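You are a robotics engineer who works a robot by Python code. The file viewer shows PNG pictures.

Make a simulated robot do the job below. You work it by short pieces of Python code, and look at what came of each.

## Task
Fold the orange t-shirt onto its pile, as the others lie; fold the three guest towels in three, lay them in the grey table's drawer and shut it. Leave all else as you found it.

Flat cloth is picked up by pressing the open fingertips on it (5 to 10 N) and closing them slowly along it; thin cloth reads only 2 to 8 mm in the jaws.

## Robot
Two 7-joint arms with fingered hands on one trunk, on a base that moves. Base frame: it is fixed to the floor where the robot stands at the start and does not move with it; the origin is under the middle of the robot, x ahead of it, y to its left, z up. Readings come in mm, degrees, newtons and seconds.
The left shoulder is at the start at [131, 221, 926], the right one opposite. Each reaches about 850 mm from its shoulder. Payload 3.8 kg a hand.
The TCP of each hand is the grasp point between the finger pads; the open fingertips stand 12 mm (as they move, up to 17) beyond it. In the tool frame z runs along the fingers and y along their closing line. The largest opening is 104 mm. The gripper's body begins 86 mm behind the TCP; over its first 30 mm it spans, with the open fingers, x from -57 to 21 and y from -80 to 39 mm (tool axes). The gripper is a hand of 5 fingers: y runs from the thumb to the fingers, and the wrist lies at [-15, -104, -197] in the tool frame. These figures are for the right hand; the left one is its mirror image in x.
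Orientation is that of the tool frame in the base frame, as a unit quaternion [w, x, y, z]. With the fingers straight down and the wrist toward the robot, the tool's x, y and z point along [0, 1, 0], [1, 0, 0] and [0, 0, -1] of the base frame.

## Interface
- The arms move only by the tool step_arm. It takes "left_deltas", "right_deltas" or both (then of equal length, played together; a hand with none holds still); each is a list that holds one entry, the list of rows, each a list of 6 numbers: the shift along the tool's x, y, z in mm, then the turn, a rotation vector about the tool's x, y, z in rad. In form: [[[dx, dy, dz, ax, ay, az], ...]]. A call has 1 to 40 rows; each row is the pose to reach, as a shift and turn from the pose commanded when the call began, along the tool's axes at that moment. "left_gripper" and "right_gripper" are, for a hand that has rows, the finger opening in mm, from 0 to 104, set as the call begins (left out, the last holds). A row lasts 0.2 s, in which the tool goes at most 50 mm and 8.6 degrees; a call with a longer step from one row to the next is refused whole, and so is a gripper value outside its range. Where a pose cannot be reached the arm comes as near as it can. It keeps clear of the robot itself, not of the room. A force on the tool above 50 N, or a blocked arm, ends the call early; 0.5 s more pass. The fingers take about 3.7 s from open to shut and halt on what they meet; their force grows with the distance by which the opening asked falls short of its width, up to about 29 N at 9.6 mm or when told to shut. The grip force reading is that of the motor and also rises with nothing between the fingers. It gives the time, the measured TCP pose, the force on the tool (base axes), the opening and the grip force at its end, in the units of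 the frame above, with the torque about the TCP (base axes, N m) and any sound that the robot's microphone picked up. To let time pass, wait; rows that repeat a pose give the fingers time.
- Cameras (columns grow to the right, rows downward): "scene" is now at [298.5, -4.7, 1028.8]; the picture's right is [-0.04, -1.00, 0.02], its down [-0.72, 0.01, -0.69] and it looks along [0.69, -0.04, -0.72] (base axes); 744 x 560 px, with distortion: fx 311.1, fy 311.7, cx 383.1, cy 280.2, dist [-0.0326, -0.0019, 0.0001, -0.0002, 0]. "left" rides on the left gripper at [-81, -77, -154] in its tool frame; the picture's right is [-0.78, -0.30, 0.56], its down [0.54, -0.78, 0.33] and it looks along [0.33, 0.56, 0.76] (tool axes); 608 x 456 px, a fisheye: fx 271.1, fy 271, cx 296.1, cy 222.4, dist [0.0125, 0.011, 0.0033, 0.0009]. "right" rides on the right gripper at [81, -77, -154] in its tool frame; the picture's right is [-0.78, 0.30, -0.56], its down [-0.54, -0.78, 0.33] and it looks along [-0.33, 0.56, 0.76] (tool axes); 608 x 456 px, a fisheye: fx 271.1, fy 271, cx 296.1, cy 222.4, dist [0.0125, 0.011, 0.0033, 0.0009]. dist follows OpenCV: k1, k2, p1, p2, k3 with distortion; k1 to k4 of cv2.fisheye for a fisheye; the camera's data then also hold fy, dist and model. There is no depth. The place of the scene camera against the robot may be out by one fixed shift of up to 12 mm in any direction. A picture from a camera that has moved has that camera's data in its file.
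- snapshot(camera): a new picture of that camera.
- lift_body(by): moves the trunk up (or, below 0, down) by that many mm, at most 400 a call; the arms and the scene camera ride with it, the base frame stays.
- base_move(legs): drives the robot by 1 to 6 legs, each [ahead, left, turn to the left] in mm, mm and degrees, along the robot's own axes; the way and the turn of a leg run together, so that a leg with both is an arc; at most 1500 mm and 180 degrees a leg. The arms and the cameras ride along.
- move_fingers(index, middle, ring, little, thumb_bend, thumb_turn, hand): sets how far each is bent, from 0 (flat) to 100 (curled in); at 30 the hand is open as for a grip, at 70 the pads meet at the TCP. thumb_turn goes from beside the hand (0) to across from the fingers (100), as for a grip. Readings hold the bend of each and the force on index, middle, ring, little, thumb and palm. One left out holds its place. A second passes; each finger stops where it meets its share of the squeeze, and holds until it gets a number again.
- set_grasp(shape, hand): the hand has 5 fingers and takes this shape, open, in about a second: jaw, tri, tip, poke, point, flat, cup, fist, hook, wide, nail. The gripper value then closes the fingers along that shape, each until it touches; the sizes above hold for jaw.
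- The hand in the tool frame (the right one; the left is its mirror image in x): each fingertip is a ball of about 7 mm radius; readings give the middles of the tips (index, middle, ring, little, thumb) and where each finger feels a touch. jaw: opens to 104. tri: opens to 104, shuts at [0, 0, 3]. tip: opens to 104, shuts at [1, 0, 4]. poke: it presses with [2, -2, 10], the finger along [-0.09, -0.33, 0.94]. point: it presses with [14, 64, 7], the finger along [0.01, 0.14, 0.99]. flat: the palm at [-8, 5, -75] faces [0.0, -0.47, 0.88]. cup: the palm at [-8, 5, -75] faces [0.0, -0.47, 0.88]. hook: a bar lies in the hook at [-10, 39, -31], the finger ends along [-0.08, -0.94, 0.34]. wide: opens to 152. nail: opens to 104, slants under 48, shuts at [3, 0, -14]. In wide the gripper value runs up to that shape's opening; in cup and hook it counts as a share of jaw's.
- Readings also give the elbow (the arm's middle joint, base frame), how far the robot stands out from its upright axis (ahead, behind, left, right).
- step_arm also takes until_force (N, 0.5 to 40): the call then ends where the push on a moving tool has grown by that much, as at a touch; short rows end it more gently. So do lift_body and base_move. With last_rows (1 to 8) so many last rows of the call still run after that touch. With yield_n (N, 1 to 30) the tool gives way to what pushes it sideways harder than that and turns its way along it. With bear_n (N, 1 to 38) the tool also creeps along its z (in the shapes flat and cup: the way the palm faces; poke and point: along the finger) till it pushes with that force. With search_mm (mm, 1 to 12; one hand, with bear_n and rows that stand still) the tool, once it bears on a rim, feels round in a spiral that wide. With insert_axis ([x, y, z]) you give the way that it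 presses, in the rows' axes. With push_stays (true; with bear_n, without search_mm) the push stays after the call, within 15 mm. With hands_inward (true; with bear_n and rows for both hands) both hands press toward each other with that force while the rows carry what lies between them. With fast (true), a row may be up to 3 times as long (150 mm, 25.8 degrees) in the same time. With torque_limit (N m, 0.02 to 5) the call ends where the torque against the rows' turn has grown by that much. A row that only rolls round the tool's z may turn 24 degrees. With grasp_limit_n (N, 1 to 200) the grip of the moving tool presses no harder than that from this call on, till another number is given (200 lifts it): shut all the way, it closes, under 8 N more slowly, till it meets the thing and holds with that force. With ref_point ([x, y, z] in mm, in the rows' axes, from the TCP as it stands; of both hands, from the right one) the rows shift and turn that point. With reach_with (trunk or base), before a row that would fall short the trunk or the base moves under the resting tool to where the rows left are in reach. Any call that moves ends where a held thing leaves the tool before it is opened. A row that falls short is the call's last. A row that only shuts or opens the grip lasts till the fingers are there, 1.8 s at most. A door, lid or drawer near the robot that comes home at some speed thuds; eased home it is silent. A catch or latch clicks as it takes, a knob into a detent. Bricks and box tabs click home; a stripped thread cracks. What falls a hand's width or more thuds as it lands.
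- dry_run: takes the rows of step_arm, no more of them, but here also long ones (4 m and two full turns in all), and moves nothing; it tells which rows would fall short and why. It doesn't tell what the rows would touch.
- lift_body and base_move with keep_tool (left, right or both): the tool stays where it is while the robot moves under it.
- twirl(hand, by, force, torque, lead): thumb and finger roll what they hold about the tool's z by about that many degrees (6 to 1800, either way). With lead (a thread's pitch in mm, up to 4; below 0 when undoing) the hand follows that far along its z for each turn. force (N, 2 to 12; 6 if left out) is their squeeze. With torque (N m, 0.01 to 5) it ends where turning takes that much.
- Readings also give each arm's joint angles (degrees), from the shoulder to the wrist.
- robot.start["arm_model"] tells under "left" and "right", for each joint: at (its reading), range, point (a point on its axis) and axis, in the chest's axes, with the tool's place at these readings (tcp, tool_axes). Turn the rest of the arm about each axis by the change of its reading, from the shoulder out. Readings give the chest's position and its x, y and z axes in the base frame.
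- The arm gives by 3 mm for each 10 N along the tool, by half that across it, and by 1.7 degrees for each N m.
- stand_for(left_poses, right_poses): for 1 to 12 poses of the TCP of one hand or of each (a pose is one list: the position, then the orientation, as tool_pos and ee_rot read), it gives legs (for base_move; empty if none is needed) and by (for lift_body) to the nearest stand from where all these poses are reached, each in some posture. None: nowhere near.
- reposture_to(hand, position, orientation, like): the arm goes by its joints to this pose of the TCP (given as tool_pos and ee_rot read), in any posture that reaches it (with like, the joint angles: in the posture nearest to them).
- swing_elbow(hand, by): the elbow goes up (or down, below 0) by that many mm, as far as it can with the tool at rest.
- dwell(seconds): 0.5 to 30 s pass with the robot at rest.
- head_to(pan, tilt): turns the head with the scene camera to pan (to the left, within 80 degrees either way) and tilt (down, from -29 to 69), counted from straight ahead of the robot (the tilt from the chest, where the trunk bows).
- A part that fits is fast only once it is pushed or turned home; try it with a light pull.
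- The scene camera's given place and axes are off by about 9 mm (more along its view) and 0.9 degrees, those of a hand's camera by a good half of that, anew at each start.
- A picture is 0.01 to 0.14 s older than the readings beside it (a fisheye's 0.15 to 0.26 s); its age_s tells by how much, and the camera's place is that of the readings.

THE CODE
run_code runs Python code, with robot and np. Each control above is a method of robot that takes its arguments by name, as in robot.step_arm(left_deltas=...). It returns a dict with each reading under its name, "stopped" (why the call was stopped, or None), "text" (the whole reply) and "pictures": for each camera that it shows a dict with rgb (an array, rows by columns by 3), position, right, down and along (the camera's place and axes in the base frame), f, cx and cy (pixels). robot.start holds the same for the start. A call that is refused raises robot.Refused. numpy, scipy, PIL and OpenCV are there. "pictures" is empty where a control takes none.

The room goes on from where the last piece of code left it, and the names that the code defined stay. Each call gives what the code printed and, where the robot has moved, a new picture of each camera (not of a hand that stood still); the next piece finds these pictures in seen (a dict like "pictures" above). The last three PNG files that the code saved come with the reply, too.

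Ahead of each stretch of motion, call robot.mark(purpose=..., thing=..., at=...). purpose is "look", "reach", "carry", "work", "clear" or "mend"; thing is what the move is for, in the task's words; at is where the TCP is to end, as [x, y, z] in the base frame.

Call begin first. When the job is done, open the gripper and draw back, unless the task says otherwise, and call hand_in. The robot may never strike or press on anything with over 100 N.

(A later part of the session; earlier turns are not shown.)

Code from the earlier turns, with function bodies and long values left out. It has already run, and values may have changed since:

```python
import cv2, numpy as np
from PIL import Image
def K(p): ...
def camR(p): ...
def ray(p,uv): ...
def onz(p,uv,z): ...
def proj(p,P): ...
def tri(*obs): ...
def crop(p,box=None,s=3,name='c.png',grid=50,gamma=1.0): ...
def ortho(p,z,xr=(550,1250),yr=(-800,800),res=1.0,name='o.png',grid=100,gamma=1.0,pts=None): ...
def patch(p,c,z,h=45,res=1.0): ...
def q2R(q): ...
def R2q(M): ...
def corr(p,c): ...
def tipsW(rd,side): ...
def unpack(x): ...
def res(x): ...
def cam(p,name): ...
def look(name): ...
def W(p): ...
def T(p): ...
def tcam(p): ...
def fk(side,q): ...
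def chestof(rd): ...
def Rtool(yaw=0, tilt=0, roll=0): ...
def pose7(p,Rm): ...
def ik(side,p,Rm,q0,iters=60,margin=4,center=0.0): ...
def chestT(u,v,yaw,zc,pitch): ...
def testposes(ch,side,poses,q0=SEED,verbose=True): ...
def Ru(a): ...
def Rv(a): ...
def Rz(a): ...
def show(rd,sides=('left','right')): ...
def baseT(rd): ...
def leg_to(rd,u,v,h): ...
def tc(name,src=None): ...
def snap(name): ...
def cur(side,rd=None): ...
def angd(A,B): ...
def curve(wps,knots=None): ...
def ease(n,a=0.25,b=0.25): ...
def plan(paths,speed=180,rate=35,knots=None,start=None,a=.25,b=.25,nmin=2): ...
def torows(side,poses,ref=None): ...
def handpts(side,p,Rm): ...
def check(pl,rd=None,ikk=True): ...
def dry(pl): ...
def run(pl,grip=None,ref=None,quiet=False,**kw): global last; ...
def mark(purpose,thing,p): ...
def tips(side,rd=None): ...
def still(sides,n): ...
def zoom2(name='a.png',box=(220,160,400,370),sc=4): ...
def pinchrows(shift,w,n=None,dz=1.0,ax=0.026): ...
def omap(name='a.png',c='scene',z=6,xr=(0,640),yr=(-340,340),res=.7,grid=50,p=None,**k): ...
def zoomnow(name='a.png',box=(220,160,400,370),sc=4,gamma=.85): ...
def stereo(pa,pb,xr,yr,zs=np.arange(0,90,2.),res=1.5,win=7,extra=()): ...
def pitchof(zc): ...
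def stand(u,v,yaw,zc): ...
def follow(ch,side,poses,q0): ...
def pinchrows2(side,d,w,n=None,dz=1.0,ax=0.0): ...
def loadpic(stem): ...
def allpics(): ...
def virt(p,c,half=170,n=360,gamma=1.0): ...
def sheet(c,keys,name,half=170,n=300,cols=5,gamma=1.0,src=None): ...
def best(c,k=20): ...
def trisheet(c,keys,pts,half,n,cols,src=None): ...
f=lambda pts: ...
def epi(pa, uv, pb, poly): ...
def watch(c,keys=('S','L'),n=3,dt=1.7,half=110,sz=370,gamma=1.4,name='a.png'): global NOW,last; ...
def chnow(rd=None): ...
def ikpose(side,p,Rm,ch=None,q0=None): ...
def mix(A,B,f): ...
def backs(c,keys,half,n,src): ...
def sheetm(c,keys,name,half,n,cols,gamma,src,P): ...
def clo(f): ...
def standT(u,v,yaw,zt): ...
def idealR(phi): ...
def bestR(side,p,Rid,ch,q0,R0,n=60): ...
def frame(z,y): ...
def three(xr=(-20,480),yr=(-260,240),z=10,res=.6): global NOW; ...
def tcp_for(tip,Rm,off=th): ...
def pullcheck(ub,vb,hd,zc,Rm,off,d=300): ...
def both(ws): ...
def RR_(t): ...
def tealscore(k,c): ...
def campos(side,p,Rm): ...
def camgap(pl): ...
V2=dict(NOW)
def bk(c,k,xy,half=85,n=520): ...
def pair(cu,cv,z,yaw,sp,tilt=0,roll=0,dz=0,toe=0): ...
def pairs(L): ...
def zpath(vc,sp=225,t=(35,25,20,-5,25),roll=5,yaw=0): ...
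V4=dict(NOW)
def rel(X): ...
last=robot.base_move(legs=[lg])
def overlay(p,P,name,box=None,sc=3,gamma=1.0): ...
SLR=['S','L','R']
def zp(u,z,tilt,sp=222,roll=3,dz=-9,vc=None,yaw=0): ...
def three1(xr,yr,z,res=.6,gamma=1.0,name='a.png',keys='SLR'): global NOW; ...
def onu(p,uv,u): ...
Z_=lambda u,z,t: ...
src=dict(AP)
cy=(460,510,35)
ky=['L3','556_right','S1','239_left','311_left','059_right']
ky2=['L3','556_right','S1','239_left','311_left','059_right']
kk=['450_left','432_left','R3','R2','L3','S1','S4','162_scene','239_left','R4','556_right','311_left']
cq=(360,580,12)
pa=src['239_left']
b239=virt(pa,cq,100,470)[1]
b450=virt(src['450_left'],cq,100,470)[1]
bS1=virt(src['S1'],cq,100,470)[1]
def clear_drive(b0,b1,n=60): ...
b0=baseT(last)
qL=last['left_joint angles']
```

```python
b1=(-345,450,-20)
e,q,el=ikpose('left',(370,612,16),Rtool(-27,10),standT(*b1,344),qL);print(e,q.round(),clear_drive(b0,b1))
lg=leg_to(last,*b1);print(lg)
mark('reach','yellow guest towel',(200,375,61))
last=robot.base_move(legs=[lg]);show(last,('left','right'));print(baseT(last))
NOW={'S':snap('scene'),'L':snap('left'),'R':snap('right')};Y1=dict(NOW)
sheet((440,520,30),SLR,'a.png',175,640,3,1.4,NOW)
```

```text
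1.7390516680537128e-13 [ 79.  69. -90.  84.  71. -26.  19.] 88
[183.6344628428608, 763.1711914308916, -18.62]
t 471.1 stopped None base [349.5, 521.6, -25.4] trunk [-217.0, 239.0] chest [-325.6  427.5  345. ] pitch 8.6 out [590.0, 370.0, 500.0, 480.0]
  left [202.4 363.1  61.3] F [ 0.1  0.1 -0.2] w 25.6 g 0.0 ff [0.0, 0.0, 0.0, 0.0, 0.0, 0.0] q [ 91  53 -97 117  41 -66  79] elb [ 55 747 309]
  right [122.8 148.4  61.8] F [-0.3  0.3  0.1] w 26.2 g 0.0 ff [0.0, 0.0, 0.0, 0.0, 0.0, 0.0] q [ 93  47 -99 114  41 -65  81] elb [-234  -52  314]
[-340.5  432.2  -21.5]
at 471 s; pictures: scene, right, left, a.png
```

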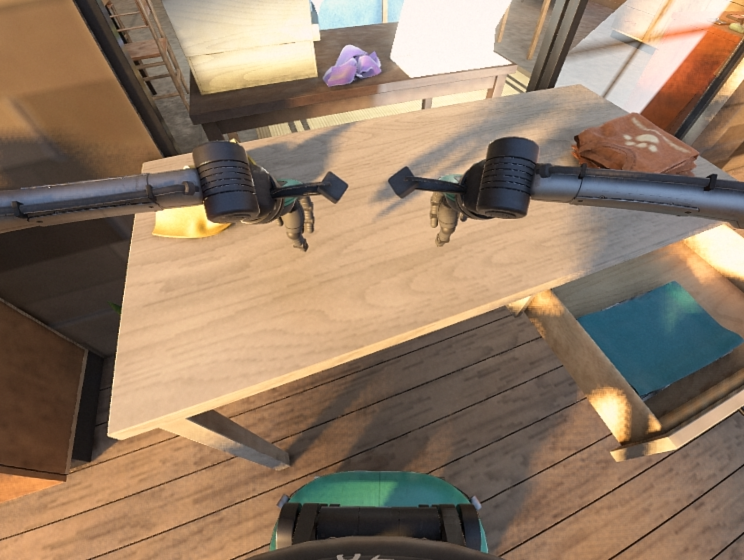

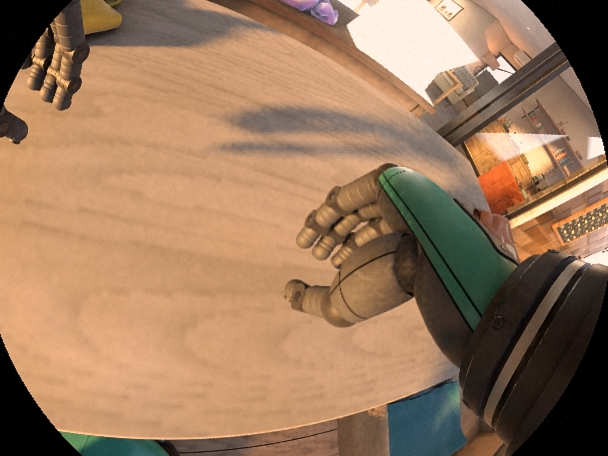

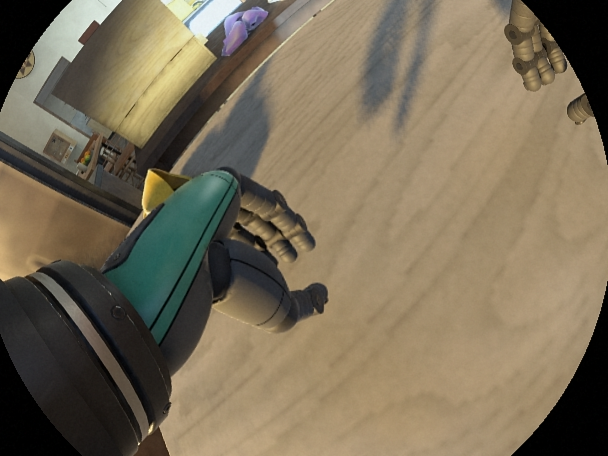

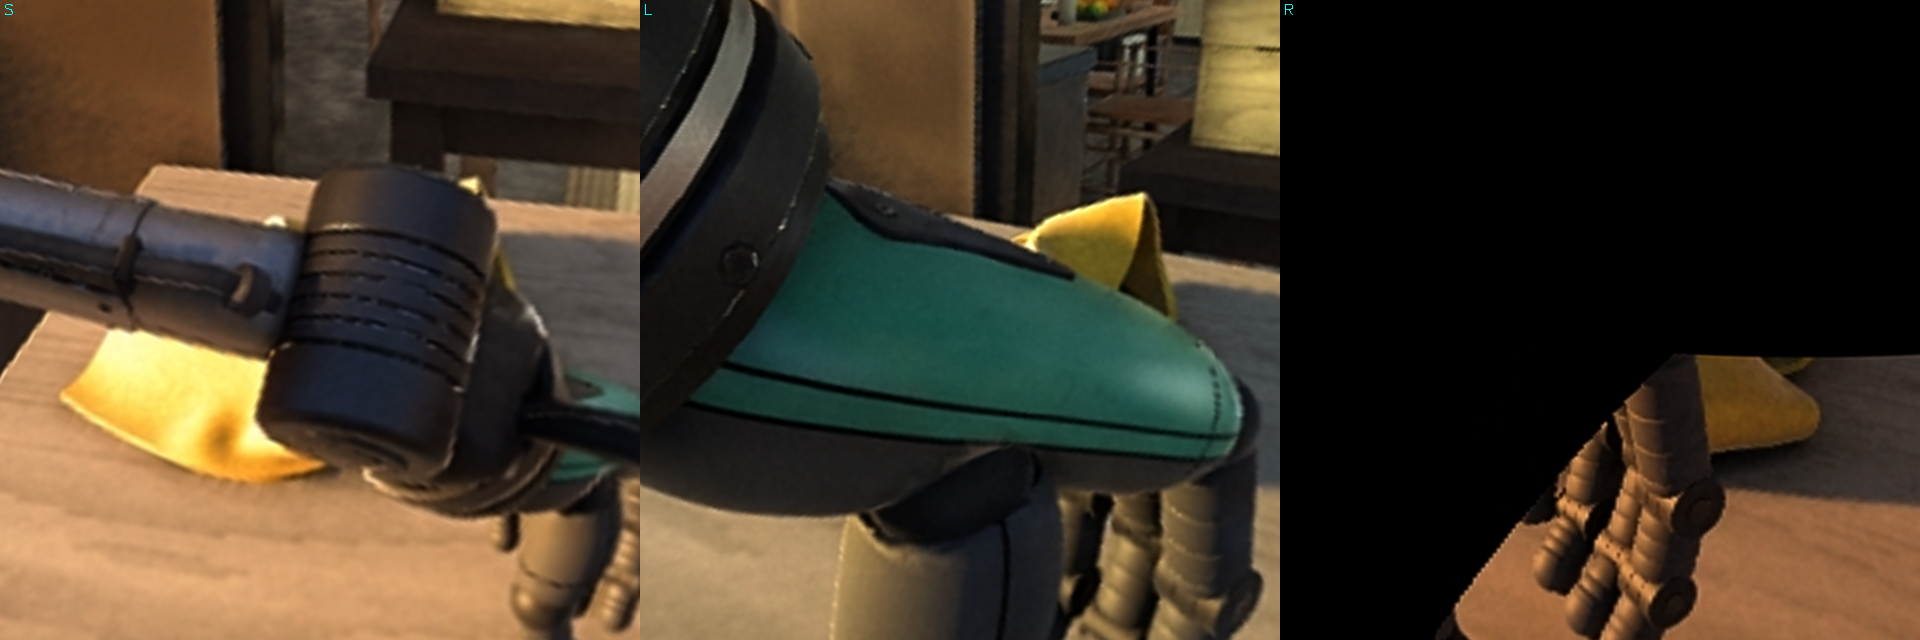

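```python
pl=plan({'left':[((275,510,85),Rtool(-24,6)),((362,621,58),Rtool(-26,8))]},speed=200,b=.35)
check(pl)
mark('reach','yellow guest towel',(362,621,58))
run(pl,grip={'left':36})
NOW={'S':snap('scene'),'L':snap('left'),'R':snap('right')};Y2=dict(NOW)
a=np.hstack([virt(NOW[k],(365,610,15),80,600,1.4)[0] for k in 'SL']);b=np.hstack([virt(NOW[k],(440,520,30),175,600,1.4)[0] for k in 'SL'])
Image.fromarray(np.vstack([a,b])).save('a.png')
```

```text
left rows 11 body zmin 98 ikerr 0 elbow zmin 312 qend [  93   78 -100   91   76  -31   17]
t 473.7 stopped None base [349.7, 521.8, -25.4] trunk [-217.0, 239.0] chest [-324.5  428.2  345.1] pitch 8.7 out [640.0, 370.0, 560.0, 480.0]
  left [362.5 621.8  57.1] F [-0.2  0.3 -0.1] w 36.7 g 0.1 ff [0.0, 0.1, 0.1, 0.1, 0.0, 0.1] q [ 92  78 -98  92  76 -31  17] elb [-26 849 324]
   left off [ 0.5  0.8 -0.9] ang 0.3
at 474 s; pictures: scene, left, a.png
```

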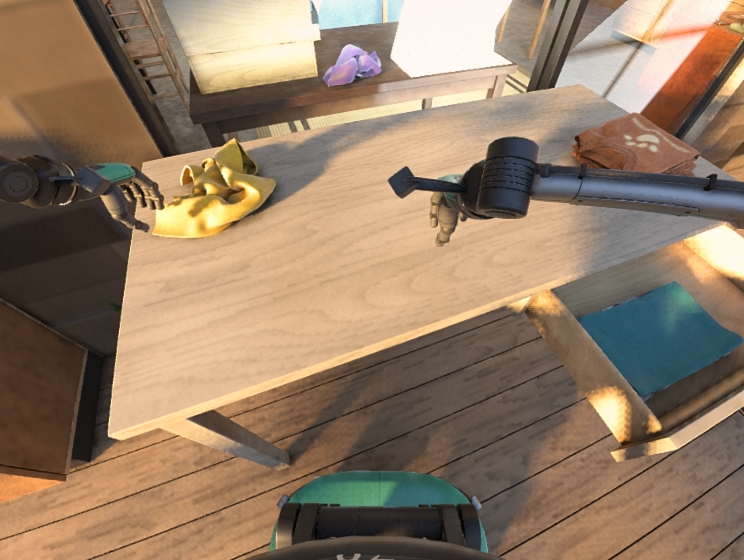

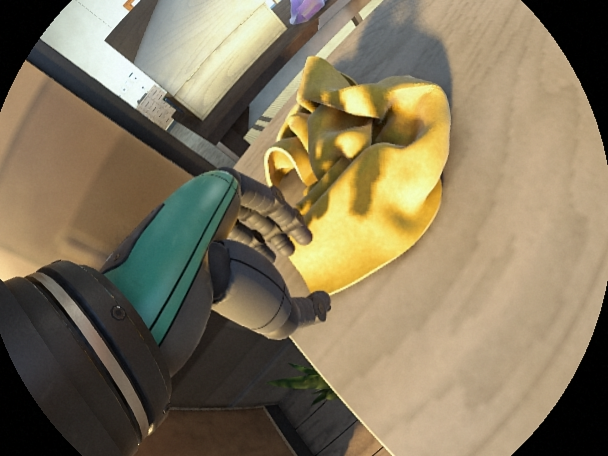

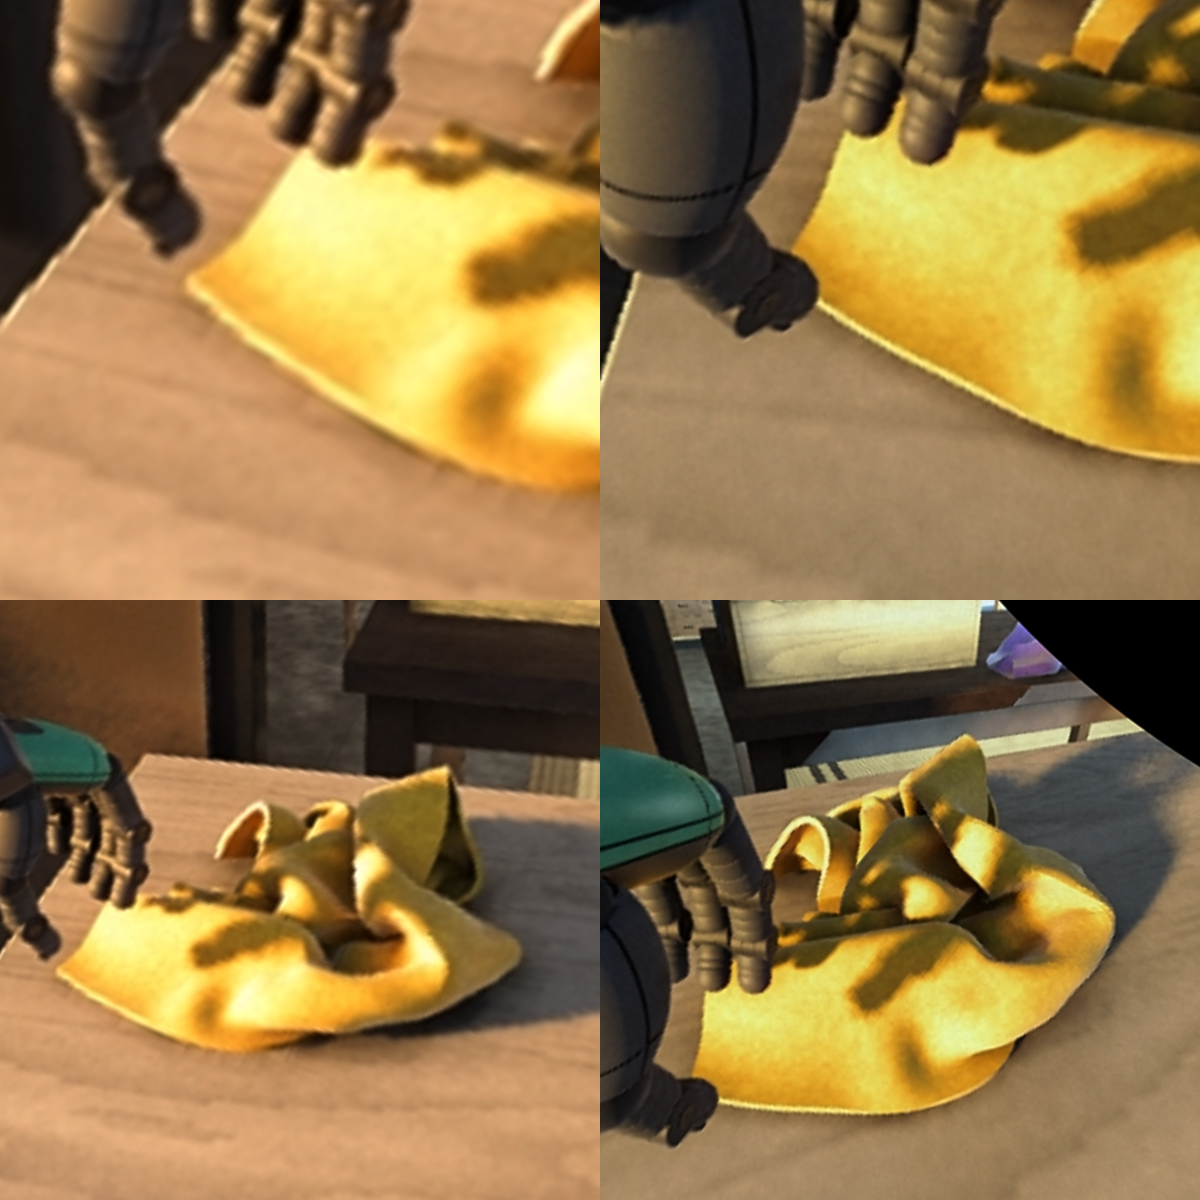

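```python
c=(365,610,15);bL=virt(NOW['L'],c,80,600)[1];bS=virt(NOW['S'],c,80,600)[1]
for q in [(222,303),(280,340),(350,380),(420,420),(500,453)]: print('L',onz(NOW['L'],bL(*q),5).round(1))
for q in [(188,287),(250,335),(320,385),(400,440)]: print('S',onz(NOW['S'],bS(*q),5).round(1))
for q in [(195,245),(220,205),(235,160),(248,128)]: print('left edge',epi(NOW['L'],bL(*q),src['239_left'],[b239(*x) for x in [(192,122),(225,117),(265,100),(305,80),(320,85)]]),epi(NOW['L'],bL(*q),NOW['S'],[bS(*x) for x in [(188,280),(235,245),(275,190),(305,150)]]))
print(np.array(tips('left')).round())
```

```text
L [[368.  632.2   5. ]]
L [[357.8 614.6   5. ]]
L [[347.6 594.7   5. ]]
L [[338.  575.9   5. ]]
L [[331.  555.7   5. ]]
S [[371.7 646.    5. ]]
S [[357.7 621.3   5. ]]
S [[344.3 595.5   5. ]]
S [[330.6 567.8   5. ]]
left edge (array([381.6, 641.4,  12.6]), [0.0, 0.0]) (array([385.6, 642.8,   7.1]), [0.1, 0.1])
left edge (array([392.5, 635.5,  17.8]), [0.1, 0.1]) (array([394.1, 636. ,  15.9]), [0.1, 0.1])
left edge (array([406.8, 633.1,  21.2]), [0.1, 0.1]) (array([406.7, 633.2,  21.4]), [0.0, 0.0])
left edge (array([415.8, 630.4,  25.5]), [0.1, 0.1]) (array([414.6, 630.2,  26.6]), [0.0, 0.0])
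[[383. 605.  57.]
 [390. 620.  57.]
 [397. 636.  60.]
 [405. 648.  72.]
 [340. 633.  51.]]
at 474 s; pictures: none, as the robot has not moved
```

```python
RLq=Rtool(-28,8,-3)
pl=plan({'left':[((373,615.5,32),RLq),((374.5,614.7,15),RLq)]},speed=70,b=.45)
check(pl)
mark('reach','yellow guest towel',(374.5,614.7,15))
run(pl)
NOW={'S':snap('scene'),'L':snap('left'),'R':NOW['R']}
Image.fromarray(np.hstack([virt(NOW[k],(372,615,12),60,640,1.4)[0] for k in 'SL'])).save('a.png')
```

```text
left rows 5 body zmin 55 ikerr 0 elbow zmin 312 qend [ 87  73 -99  82  90 -24   4]
t 475.0 stopped None base [349.7, 521.8, -25.4] trunk [-217.0, 239.0] chest [-325.9  428.   345.1] pitch 8.6 out [660.0, 370.0, 550.0, 480.0]
  left [375.4 614.2  19.8] F [-0.1  1.2  7.1] w 37.2 g 0.2 ff [0.1, 0.0, 0.0, 0.1, 0.1, 0.0] q [ 86  73 -98  83  88 -24   4] elb [ -8 832 312]
   left off [ 0.9 -0.5  4.8] ang 0.7
at 475 s; pictures: scene, left, a.png
```

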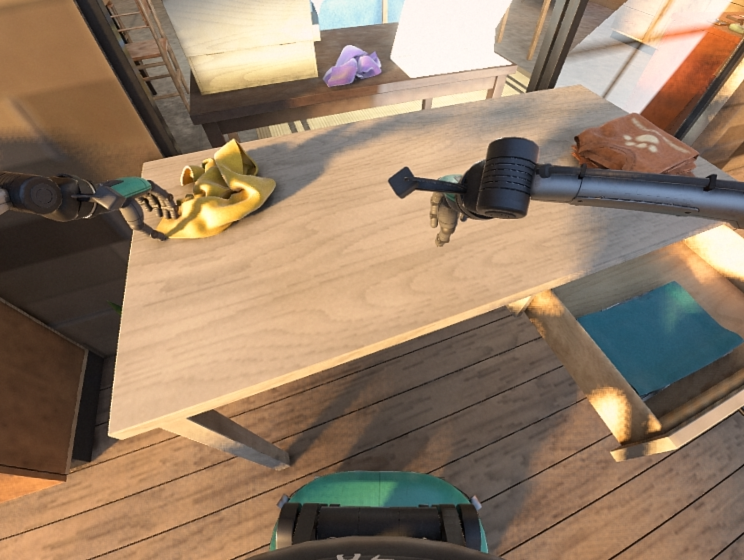

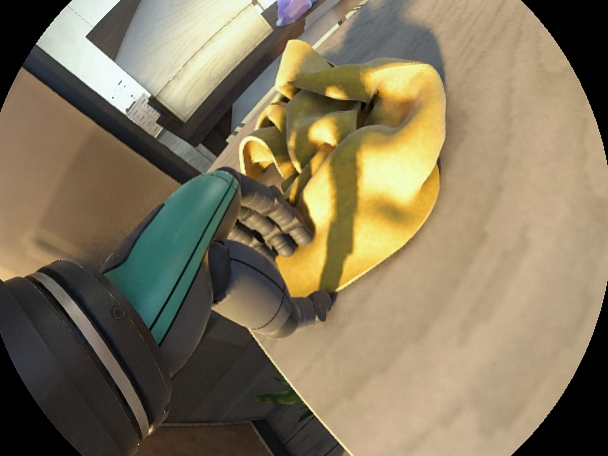

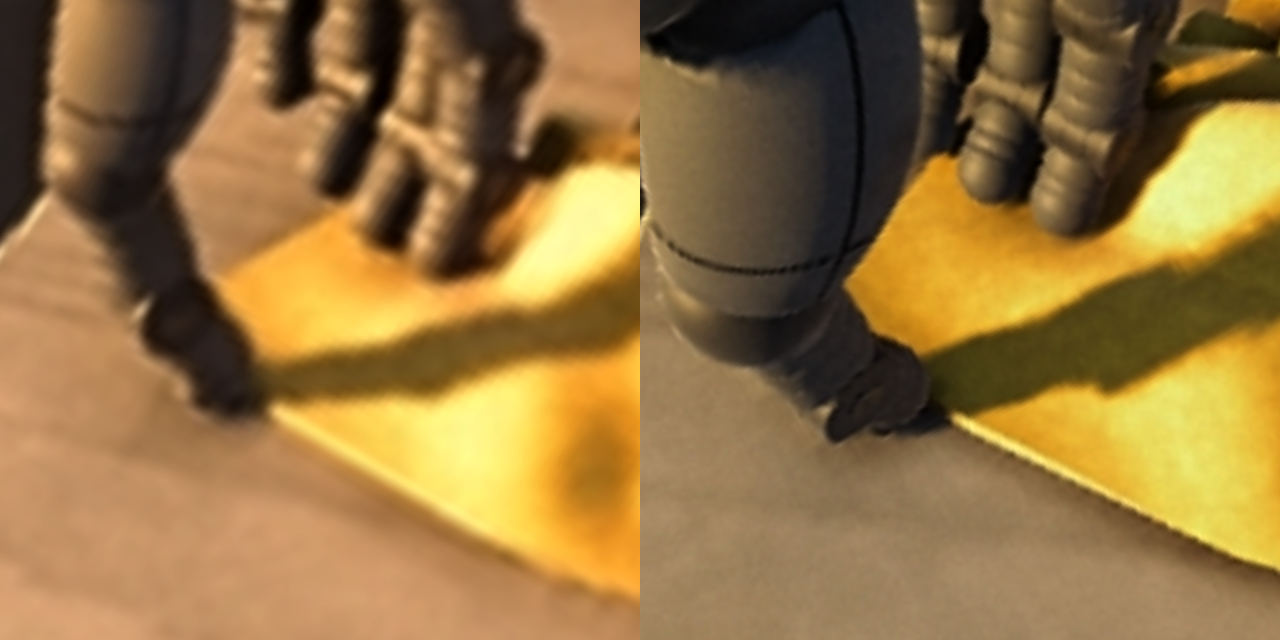

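```python
mark('work','yellow guest towel',(378,613,16))
rl=pinchrows2('left',(3.5,-1.9,0),37,n=9,dz=2.5,ax=.09)
last=robot.step_arm(left_deltas=[rl],left_gripper=0,bear_n=6);show(last,('left',))
NOW={'S':snap('scene'),'L':snap('left'),'R':NOW['R']}
Image.fromarray(np.hstack([virt(NOW[k],(376,613,14),60,640,1.2)[0] for k in 'SL'])).save('a.png')
```

```text
t 477.3 stopped None base [349.7, 521.8, -25.4] trunk [-217.0, 239.0] chest [-325.3  427.8  344.9] pitch 8.6 out [640.0, 370.0, 540.0, 480.0]
  left [379.6 611.   23.1] F [ 1.4 -0.2  6.3] w 0.0 g 10.5 ff [0.0, 0.0, 0.0, 0.0, 0.0, 0.0] q [ 88  70 -97  79  92 -32   1] elb [  5 820 312]
at 478 s; pictures: scene, left, a.png
```

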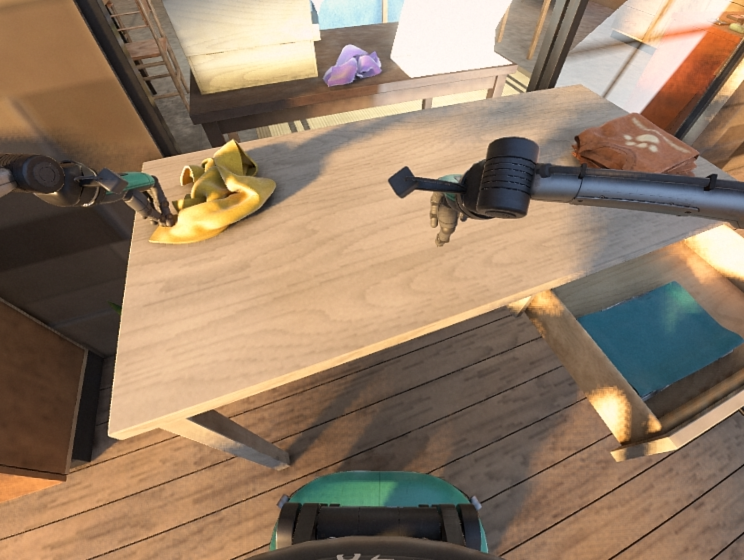

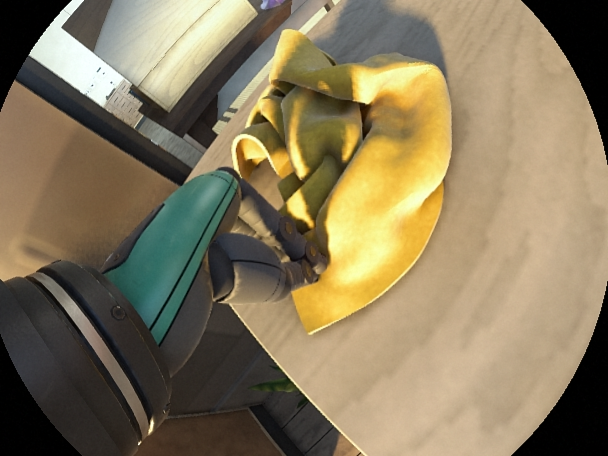

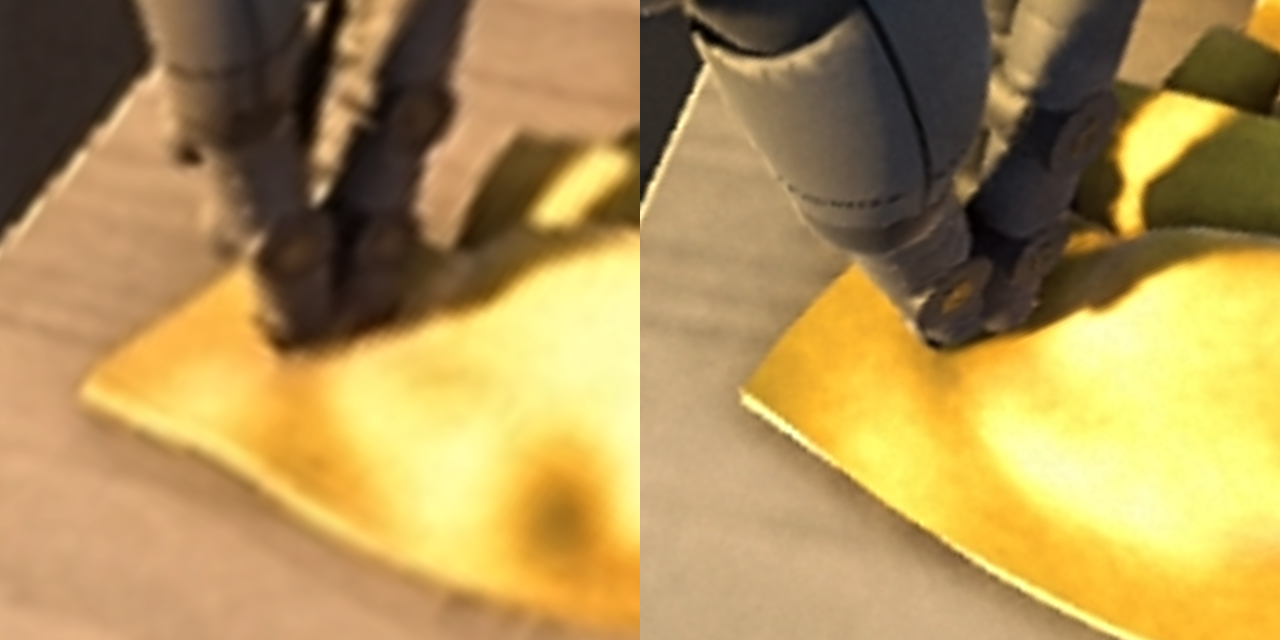

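```python
RLq=Rtool(-28,18,-3)
pl=plan({'left':[((377,612,36),Rtool(-28,6,-3)),((356,623,42),RLq)]},speed=45,rate=20,nmin=8)
check(pl)
mark('mend','yellow guest towel',(356,623,42))
run(pl,grip={'left':30})
NOW={'S':snap('scene'),'L':snap('left'),'R':NOW['R']}
c=(355,620,10)
Image.fromarray(np.hstack([virt(NOW[k],c,70,640,1.3)[0] for k in 'SL'])).save('a.png')
```

```text
left rows 8 body zmin 68 ikerr 0 elbow zmin 313 qend [ 85  82 -98  93  79 -13  12]
t 480.0 stopped None base [349.7, 521.8, -25.4] trunk [-217.0, 239.0] chest [-324.4  428.1  344.9] pitch 8.7 out [620.0, 370.0, 560.0, 480.0]
  left [354.7 625.4  38.3] F [-0.   0.3  0. ] w 27.2 g 0.0 ff [0.1, 0.1, 0.1, 0.0, 0.0, 0.1] q [ 84  83 -98  94  80 -14  12] elb [-44 863 319]
   left off [-1.3  2.4 -3.7] ang 0.5
at 480 s; pictures: scene, left, a.png
```

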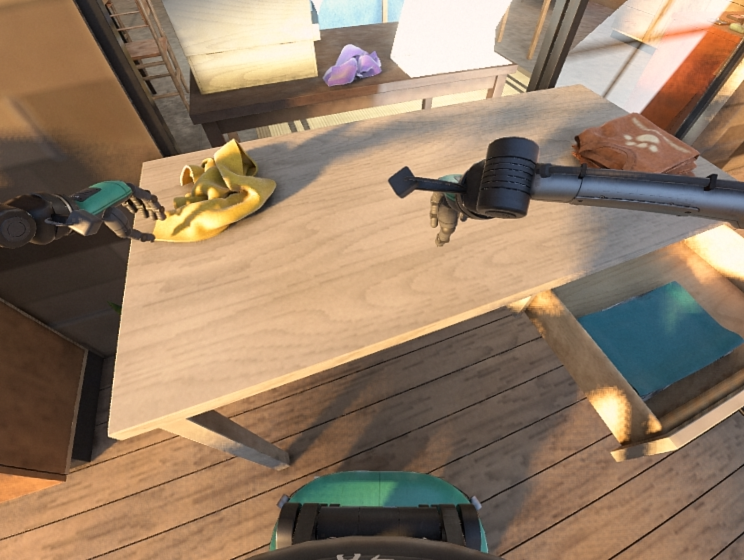

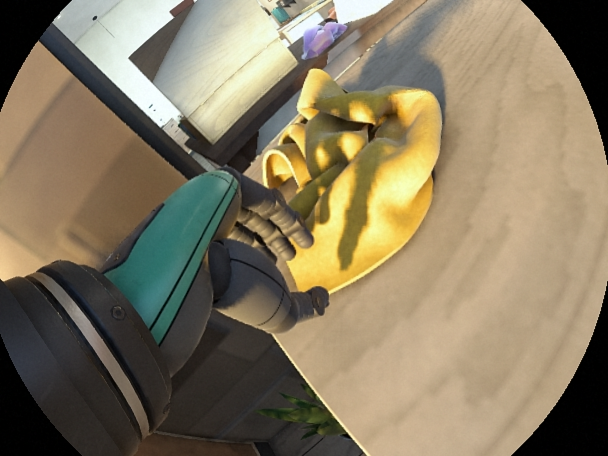

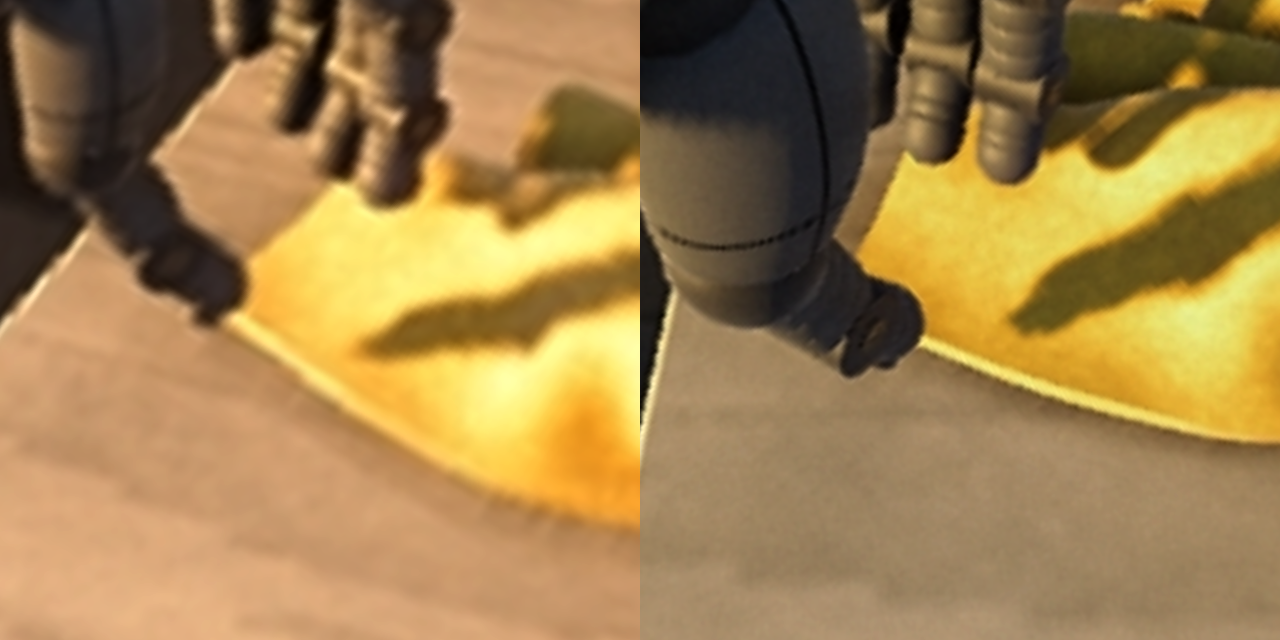

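```python
bL=virt(NOW['L'],c,70,640)[1];bS=virt(NOW['S'],c,70,640)[1]
for z in (4,10):
    print(z,'L',[onz(NOW['L'],bL(*q),z)[0][:2].round(1).tolist() for q in [(285,342),(350,369),(420,393),(500,419),(580,437)]])
    print(z,'S',[onz(NOW['S'],bS(*q),z)[0][:2].round(1).tolist() for q in [(225,320),(290,365),(360,413),(430,460)]])
for q in [(222,250),(245,205),(265,155)]: print('left edge',epi(NOW['L'],bL(*q),NOW['S'],[bS(*x) for x in [(200,295),(245,262),(290,222),(335,183)]]), onz(NOW['L'],bL(*q),10).round())
print(np.array(tips('left')).round(1))
Image.fromarray(np.hstack([virt(NOW['L'],(365,615,15),45,800,1.8)[0],virt(Y2['L'],(365,615,15),45,800,1.8)[0]])).save('a.png')
```

```text
4 L [[353.7, 627.7], [345.8, 613.6], [339.0, 598.9], [331.9, 582.8], [327.1, 567.0]]
4 S [[353.9, 642.5], [344.5, 622.4], [334.8, 601.6], [325.9, 581.7]]
10 L [[348.8, 627.5], [341.2, 613.9], [334.6, 599.8], [327.8, 584.3], [323.1, 569.0]]
10 S [[346.4, 638.8], [337.1, 619.0], [327.6, 598.5], [318.8, 578.9]]
left edge (array([375.6, 642.1,  11.3]), [0.0, 0.0]) [[377. 642.  10.]]
left edge (array([385.4, 636.8,  16.1]), [0.1, 0.1]) [[392. 637.  10.]]
left edge (array([394.1, 632.4,  21.2]), [2.2, 2.2]) [[411. 633.  10.]]
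[[371.6 609.8  41.9]
 [379.4 625.   40.7]
 [386.4 639.4  44.1]
 [393.4 653.4  55.8]
 [336.  635.5  28.5]]
at 480 s; pictures: a.png
```

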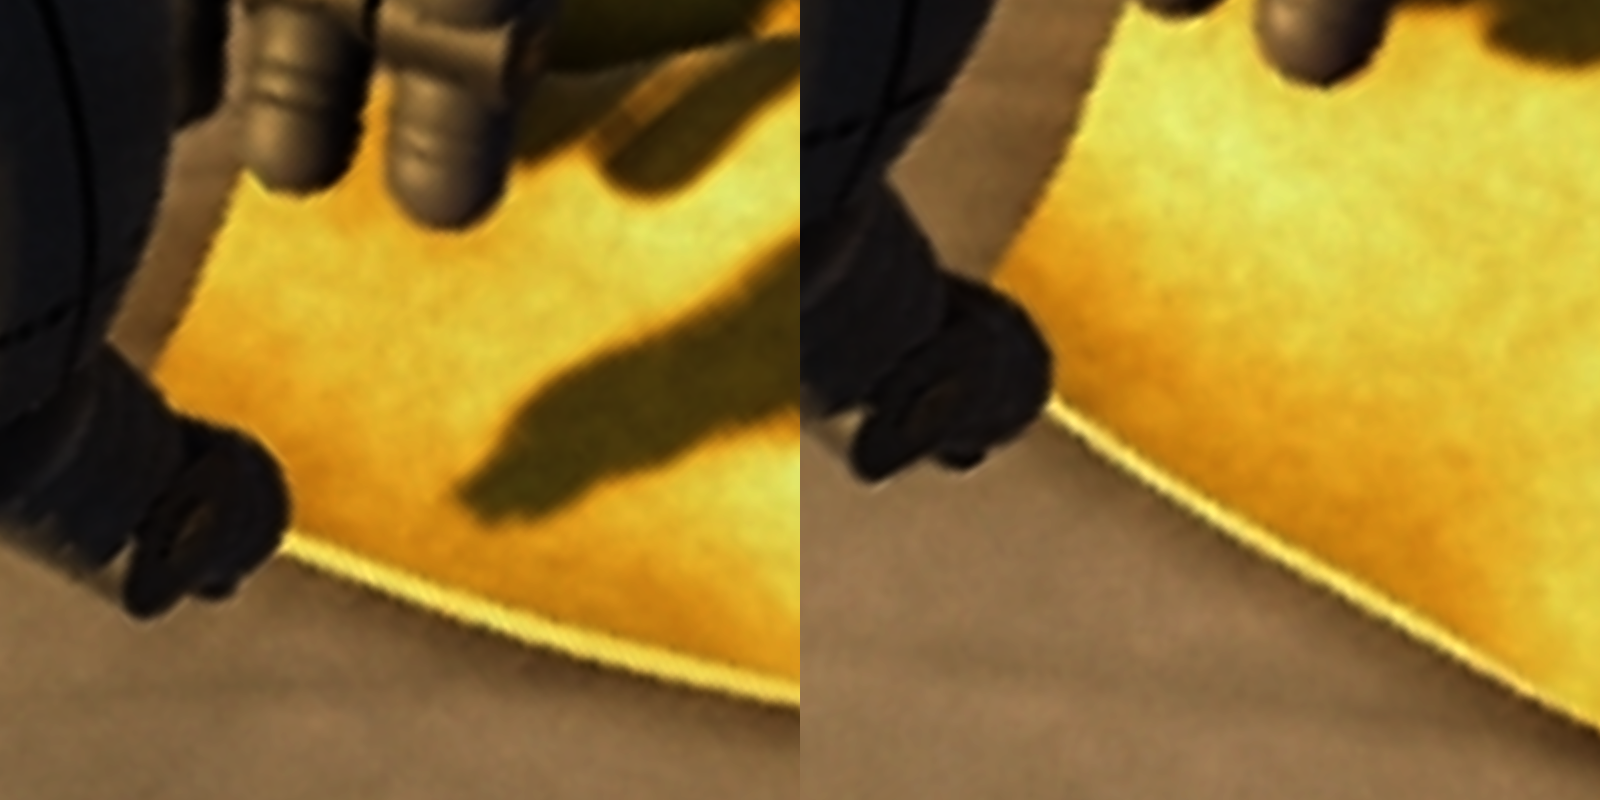

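```python
RLq=Rtool(-28,10,-3)
pl=plan({'left':[((355.5,617,24),RLq),((355.7,616.3,9),RLq)]},speed=30,rate=20,a=.2,b=.1)
check(pl)
mark('mend','yellow guest towel',(355.7,616.3,15))
run(pl,until_force=3)
print(np.array(tips('left')).round(1))
NOW={'S':snap('scene'),'L':snap('left'),'R':NOW['R']}
Image.fromarray(np.hstack([virt(NOW[k],(355,618,10),50,640,1.3)[0] for k in 'SL'])).save('a.png')
```

```text
left rows 10 body zmin 46 ikerr 0 elbow zmin 311 qend [ 84  77 -98  88  82 -21  10]
t 482.4 stopped stopped in row 9 (left hand): the force on the tool changed by as much as was asked; the commanded pose now lies on the row's line, as far along as the tool got base [349.7, 521.8, -25.4] trunk [-217.0, 239.0] chest [-324.5  428.1  344.8] pitch 8.7 out [630.0, 370.0, 560.0, 480.0]
  left [356.  615.9  20.6] F [-0.2  0.3  1.2] w 27.7 g 0.0 ff [0.0, 0.0, 0.0, 0.0, 0.0, 0.0] q [ 84  78 -97  89  82 -22  10] elb [-25 848 313]
   left off [ 0.3 -0.4 11.6] ang 0.2
["stopped in row 9 (left hand): the force on the tool changed by as much as was asked; the commanded pose now lies on the row's line, as far along as the tool got"]
[[373.2 600.2  21.2]
 [380.9 615.5  20.2]
 [388.3 629.6  23.6]
 [396.6 642.8  35.4]
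 [336.4 626.5  13.7]]
at 482 s; pictures: scene, left, a.png
```

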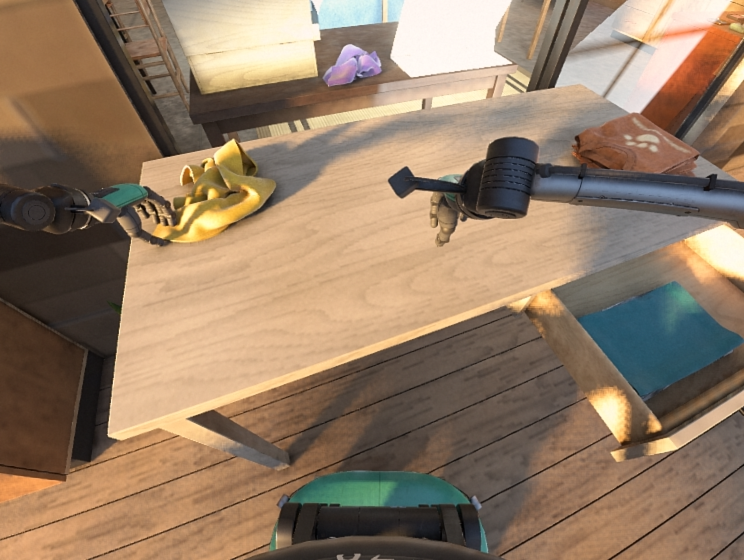

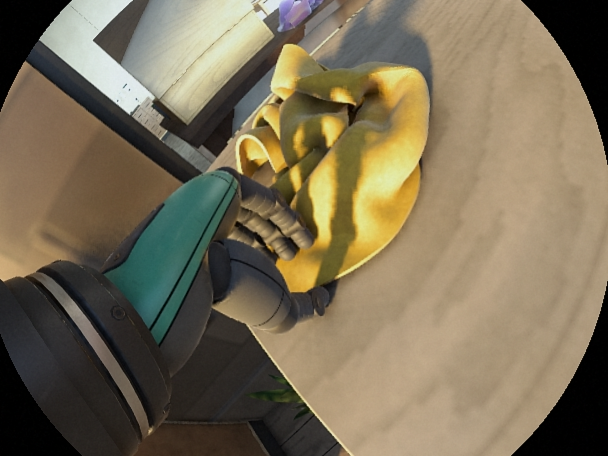

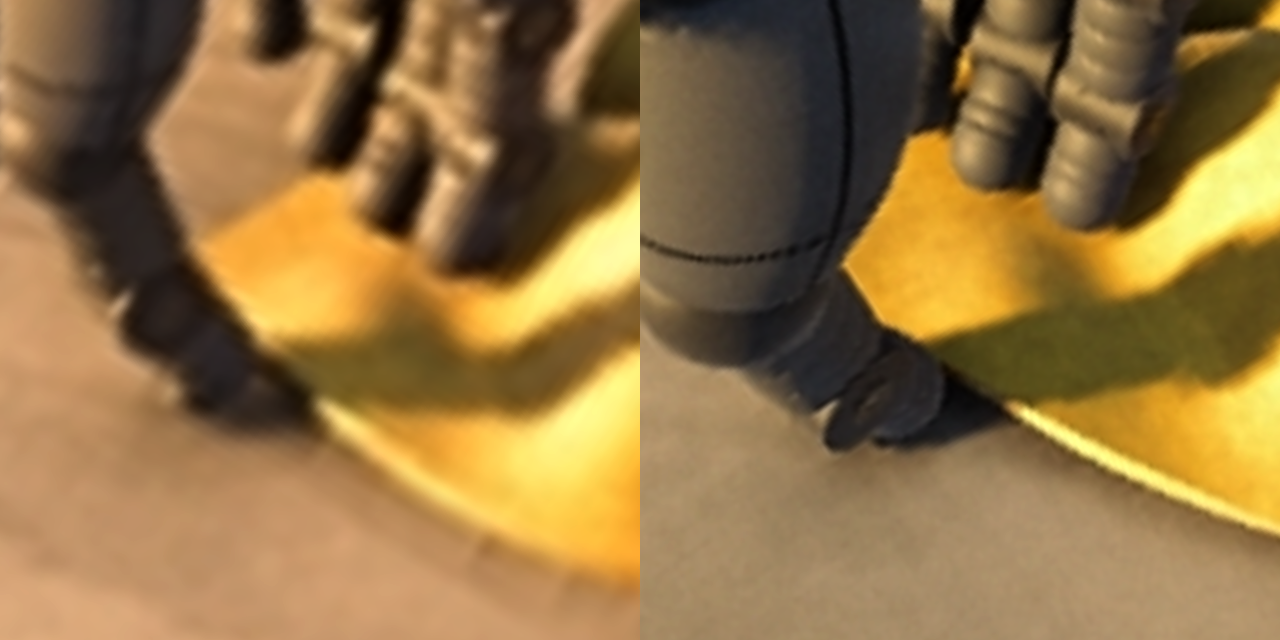

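```python
p,Rm=cur('left');dl=Rm.T@np.array([5.3,-2.8,0.])
rl=[[float(x) for x in np.r_[dl*min(1,(i+1)/4)+[0,0,1.5+min(1,(i+1)/4)],-.10*min(1,(i+1)/4),0,0]] for i in range(9)]
mark('work','yellow guest towel',(361,613,19))
last=robot.step_arm(left_deltas=[rl],left_gripper=0,bear_n=6);show(last,('left',))
NOW={'S':snap('scene'),'L':snap('left'),'R':NOW['R']}
Image.fromarray(np.hstack([virt(NOW[k],(360,614,14),50,640,1.1)[0] for k in 'SL'])).save('a.png')
```

```text
t 484.5 stopped None base [349.7, 521.7, -25.4] trunk [-217.0, 239.0] chest [-325.4  428.   344.9] pitch 8.6 out [620.0, 370.0, 560.0, 480.0]
  left [361.6 611.7  20.6] F [0.3 0.3 6.1] w 0.0 g 28.9 ff [0.1, 0.0, 0.1, 0.0, 0.1, 0.1] q [ 82  78 -97  90  74 -14  17] elb [-29 851 311]
at 484 s; pictures: scene, left, a.png
```

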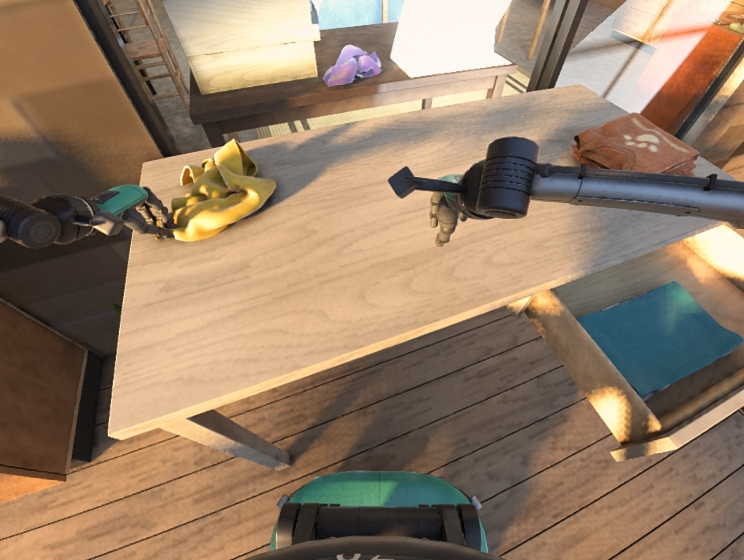

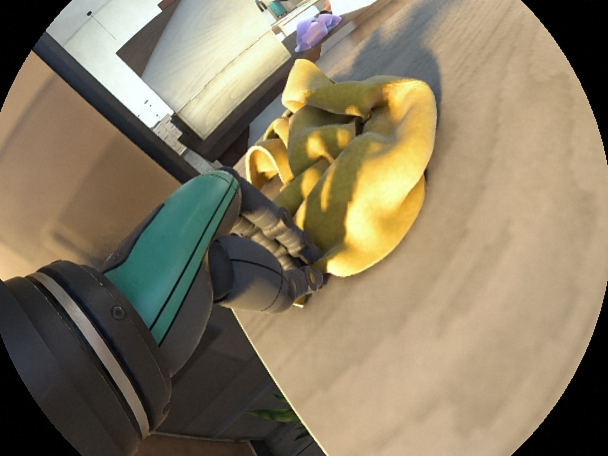

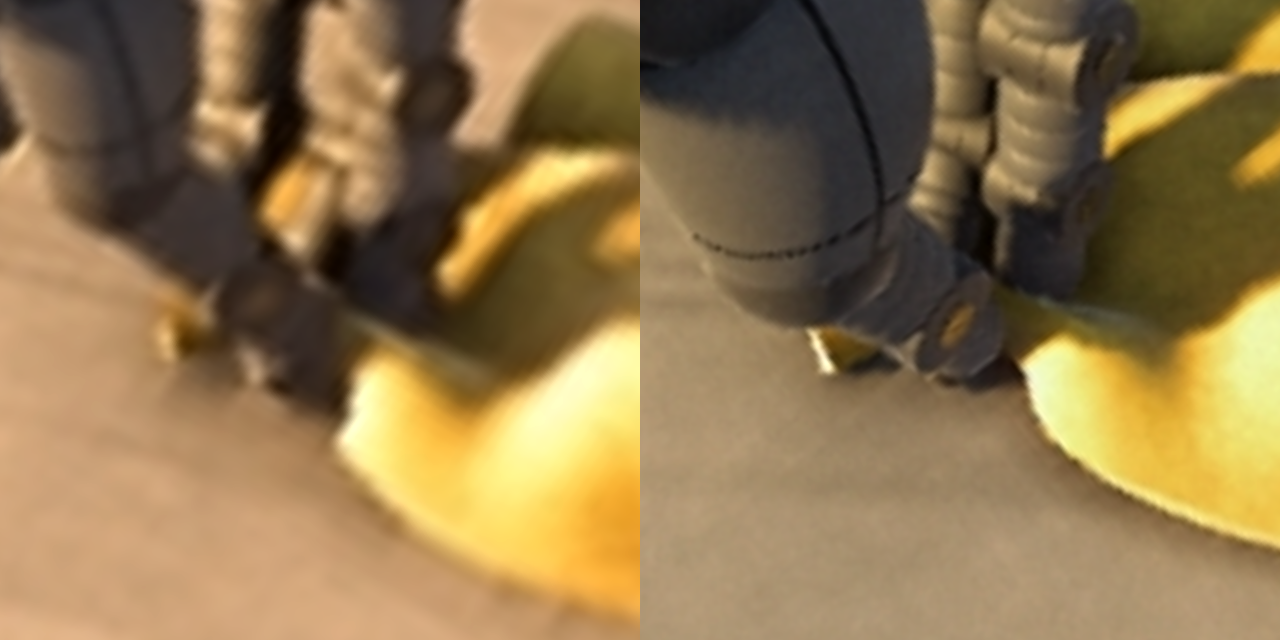

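```python
B=baseT(last)
def RB(a,l,z): return np.r_[B[:2]+Rz(B[2])[:2,:2]@np.array([a,l],float),z]
def toB(X): return np.r_[Rz(-B[2])[:2,:2]@(np.array(X[:2])-B[:2]),X[2]]
print(toB(cur('left')[0]).round(),toB(cur('right')[0]).round())
h=B[2]
w={'left':[((372,590,130),Rtool(-27,16,0)),(RB(650,270,370),Rtool(h,20,10)),(RB(570,130,570),Rtool(h,25,20))],
   'right':[(RB(535,-120,110),Rtool(h,3,12)),(RB(550,-120,210),Rtool(h,0,42)),(RB(560,-105,285),Rtool(h,0,65))]}
pl=plan(w,speed=200,rate=32,a=.25,b=.35)
check(pl);dry(pl)
```

```text
[588. 424.  21.] [535. -94.  62.]
left rows 23 body zmin 57 ikerr 0 elbow zmin 312 qend [136  25 -77  79  57 -99  39]
right rows 23 body zmin 110 ikerr 0 elbow zmin 315 qend [ 91  69 -79 110 110 -26  52]
every row is in reach
left fingertips at the last pose, as now bent (base frame): [[931.0, 385.0, 1361.0], [936.0, 403.0, 1367.0], [933.0, 419.0, 1373.0], [932.0, 429.0, 1389.0], [920.0, 397.0, 1358.0]]
right fingertips at the last pose, as now bent (base frame): [[832.0, 184.0, 1088.0], [828.0, 177.0, 1073.0], [824.0, 168.0, 1058.0], [819.0, 151.0, 1050.0], [795.0, 198.0, 1083.0]]
at 484 s; pictures: scene
```

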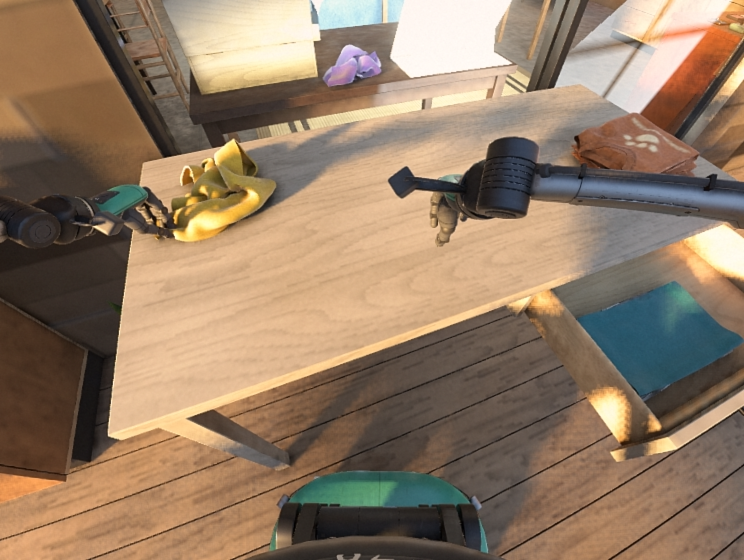

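```python
mark('carry','yellow guest towel',RB(570,130,570))
run(pl,grip={'right':44})
NOW={'S':snap('scene'),'L':snap('left'),'R':snap('right')}
```

```text
t 489.4 stopped None base [349.7, 521.8, -25.4] trunk [-217.0, 239.0] chest [-324.6  427.8  344.4] pitch 8.7 out [620.0, 370.0, 390.0, 550.0]
  left [241.7 342.8 566.4] F [-0.3  0.7 -0.6] w 0.0 g 28.9 ff [0.0, 0.0, 0.0, 0.1, 0.1, 0.1] q [136  24 -77  78  57 -99  39] elb [ 29 627 512]
  right [143.1 130.  285. ] F [-0.3  0.1 -0.2] w 44.5 g 0.1 ff [0.0, 0.1, 0.0, 0.0, 0.0, 0.1] q [ 90  69 -77 110 109 -27  53] elb [-340  -84  325]
   left off [ 4.1 -1.8 -3.6] ang 0.5
   right off [0.8 0.4 0. ] ang 0.1
at 490 s; pictures: scene, right, left
```

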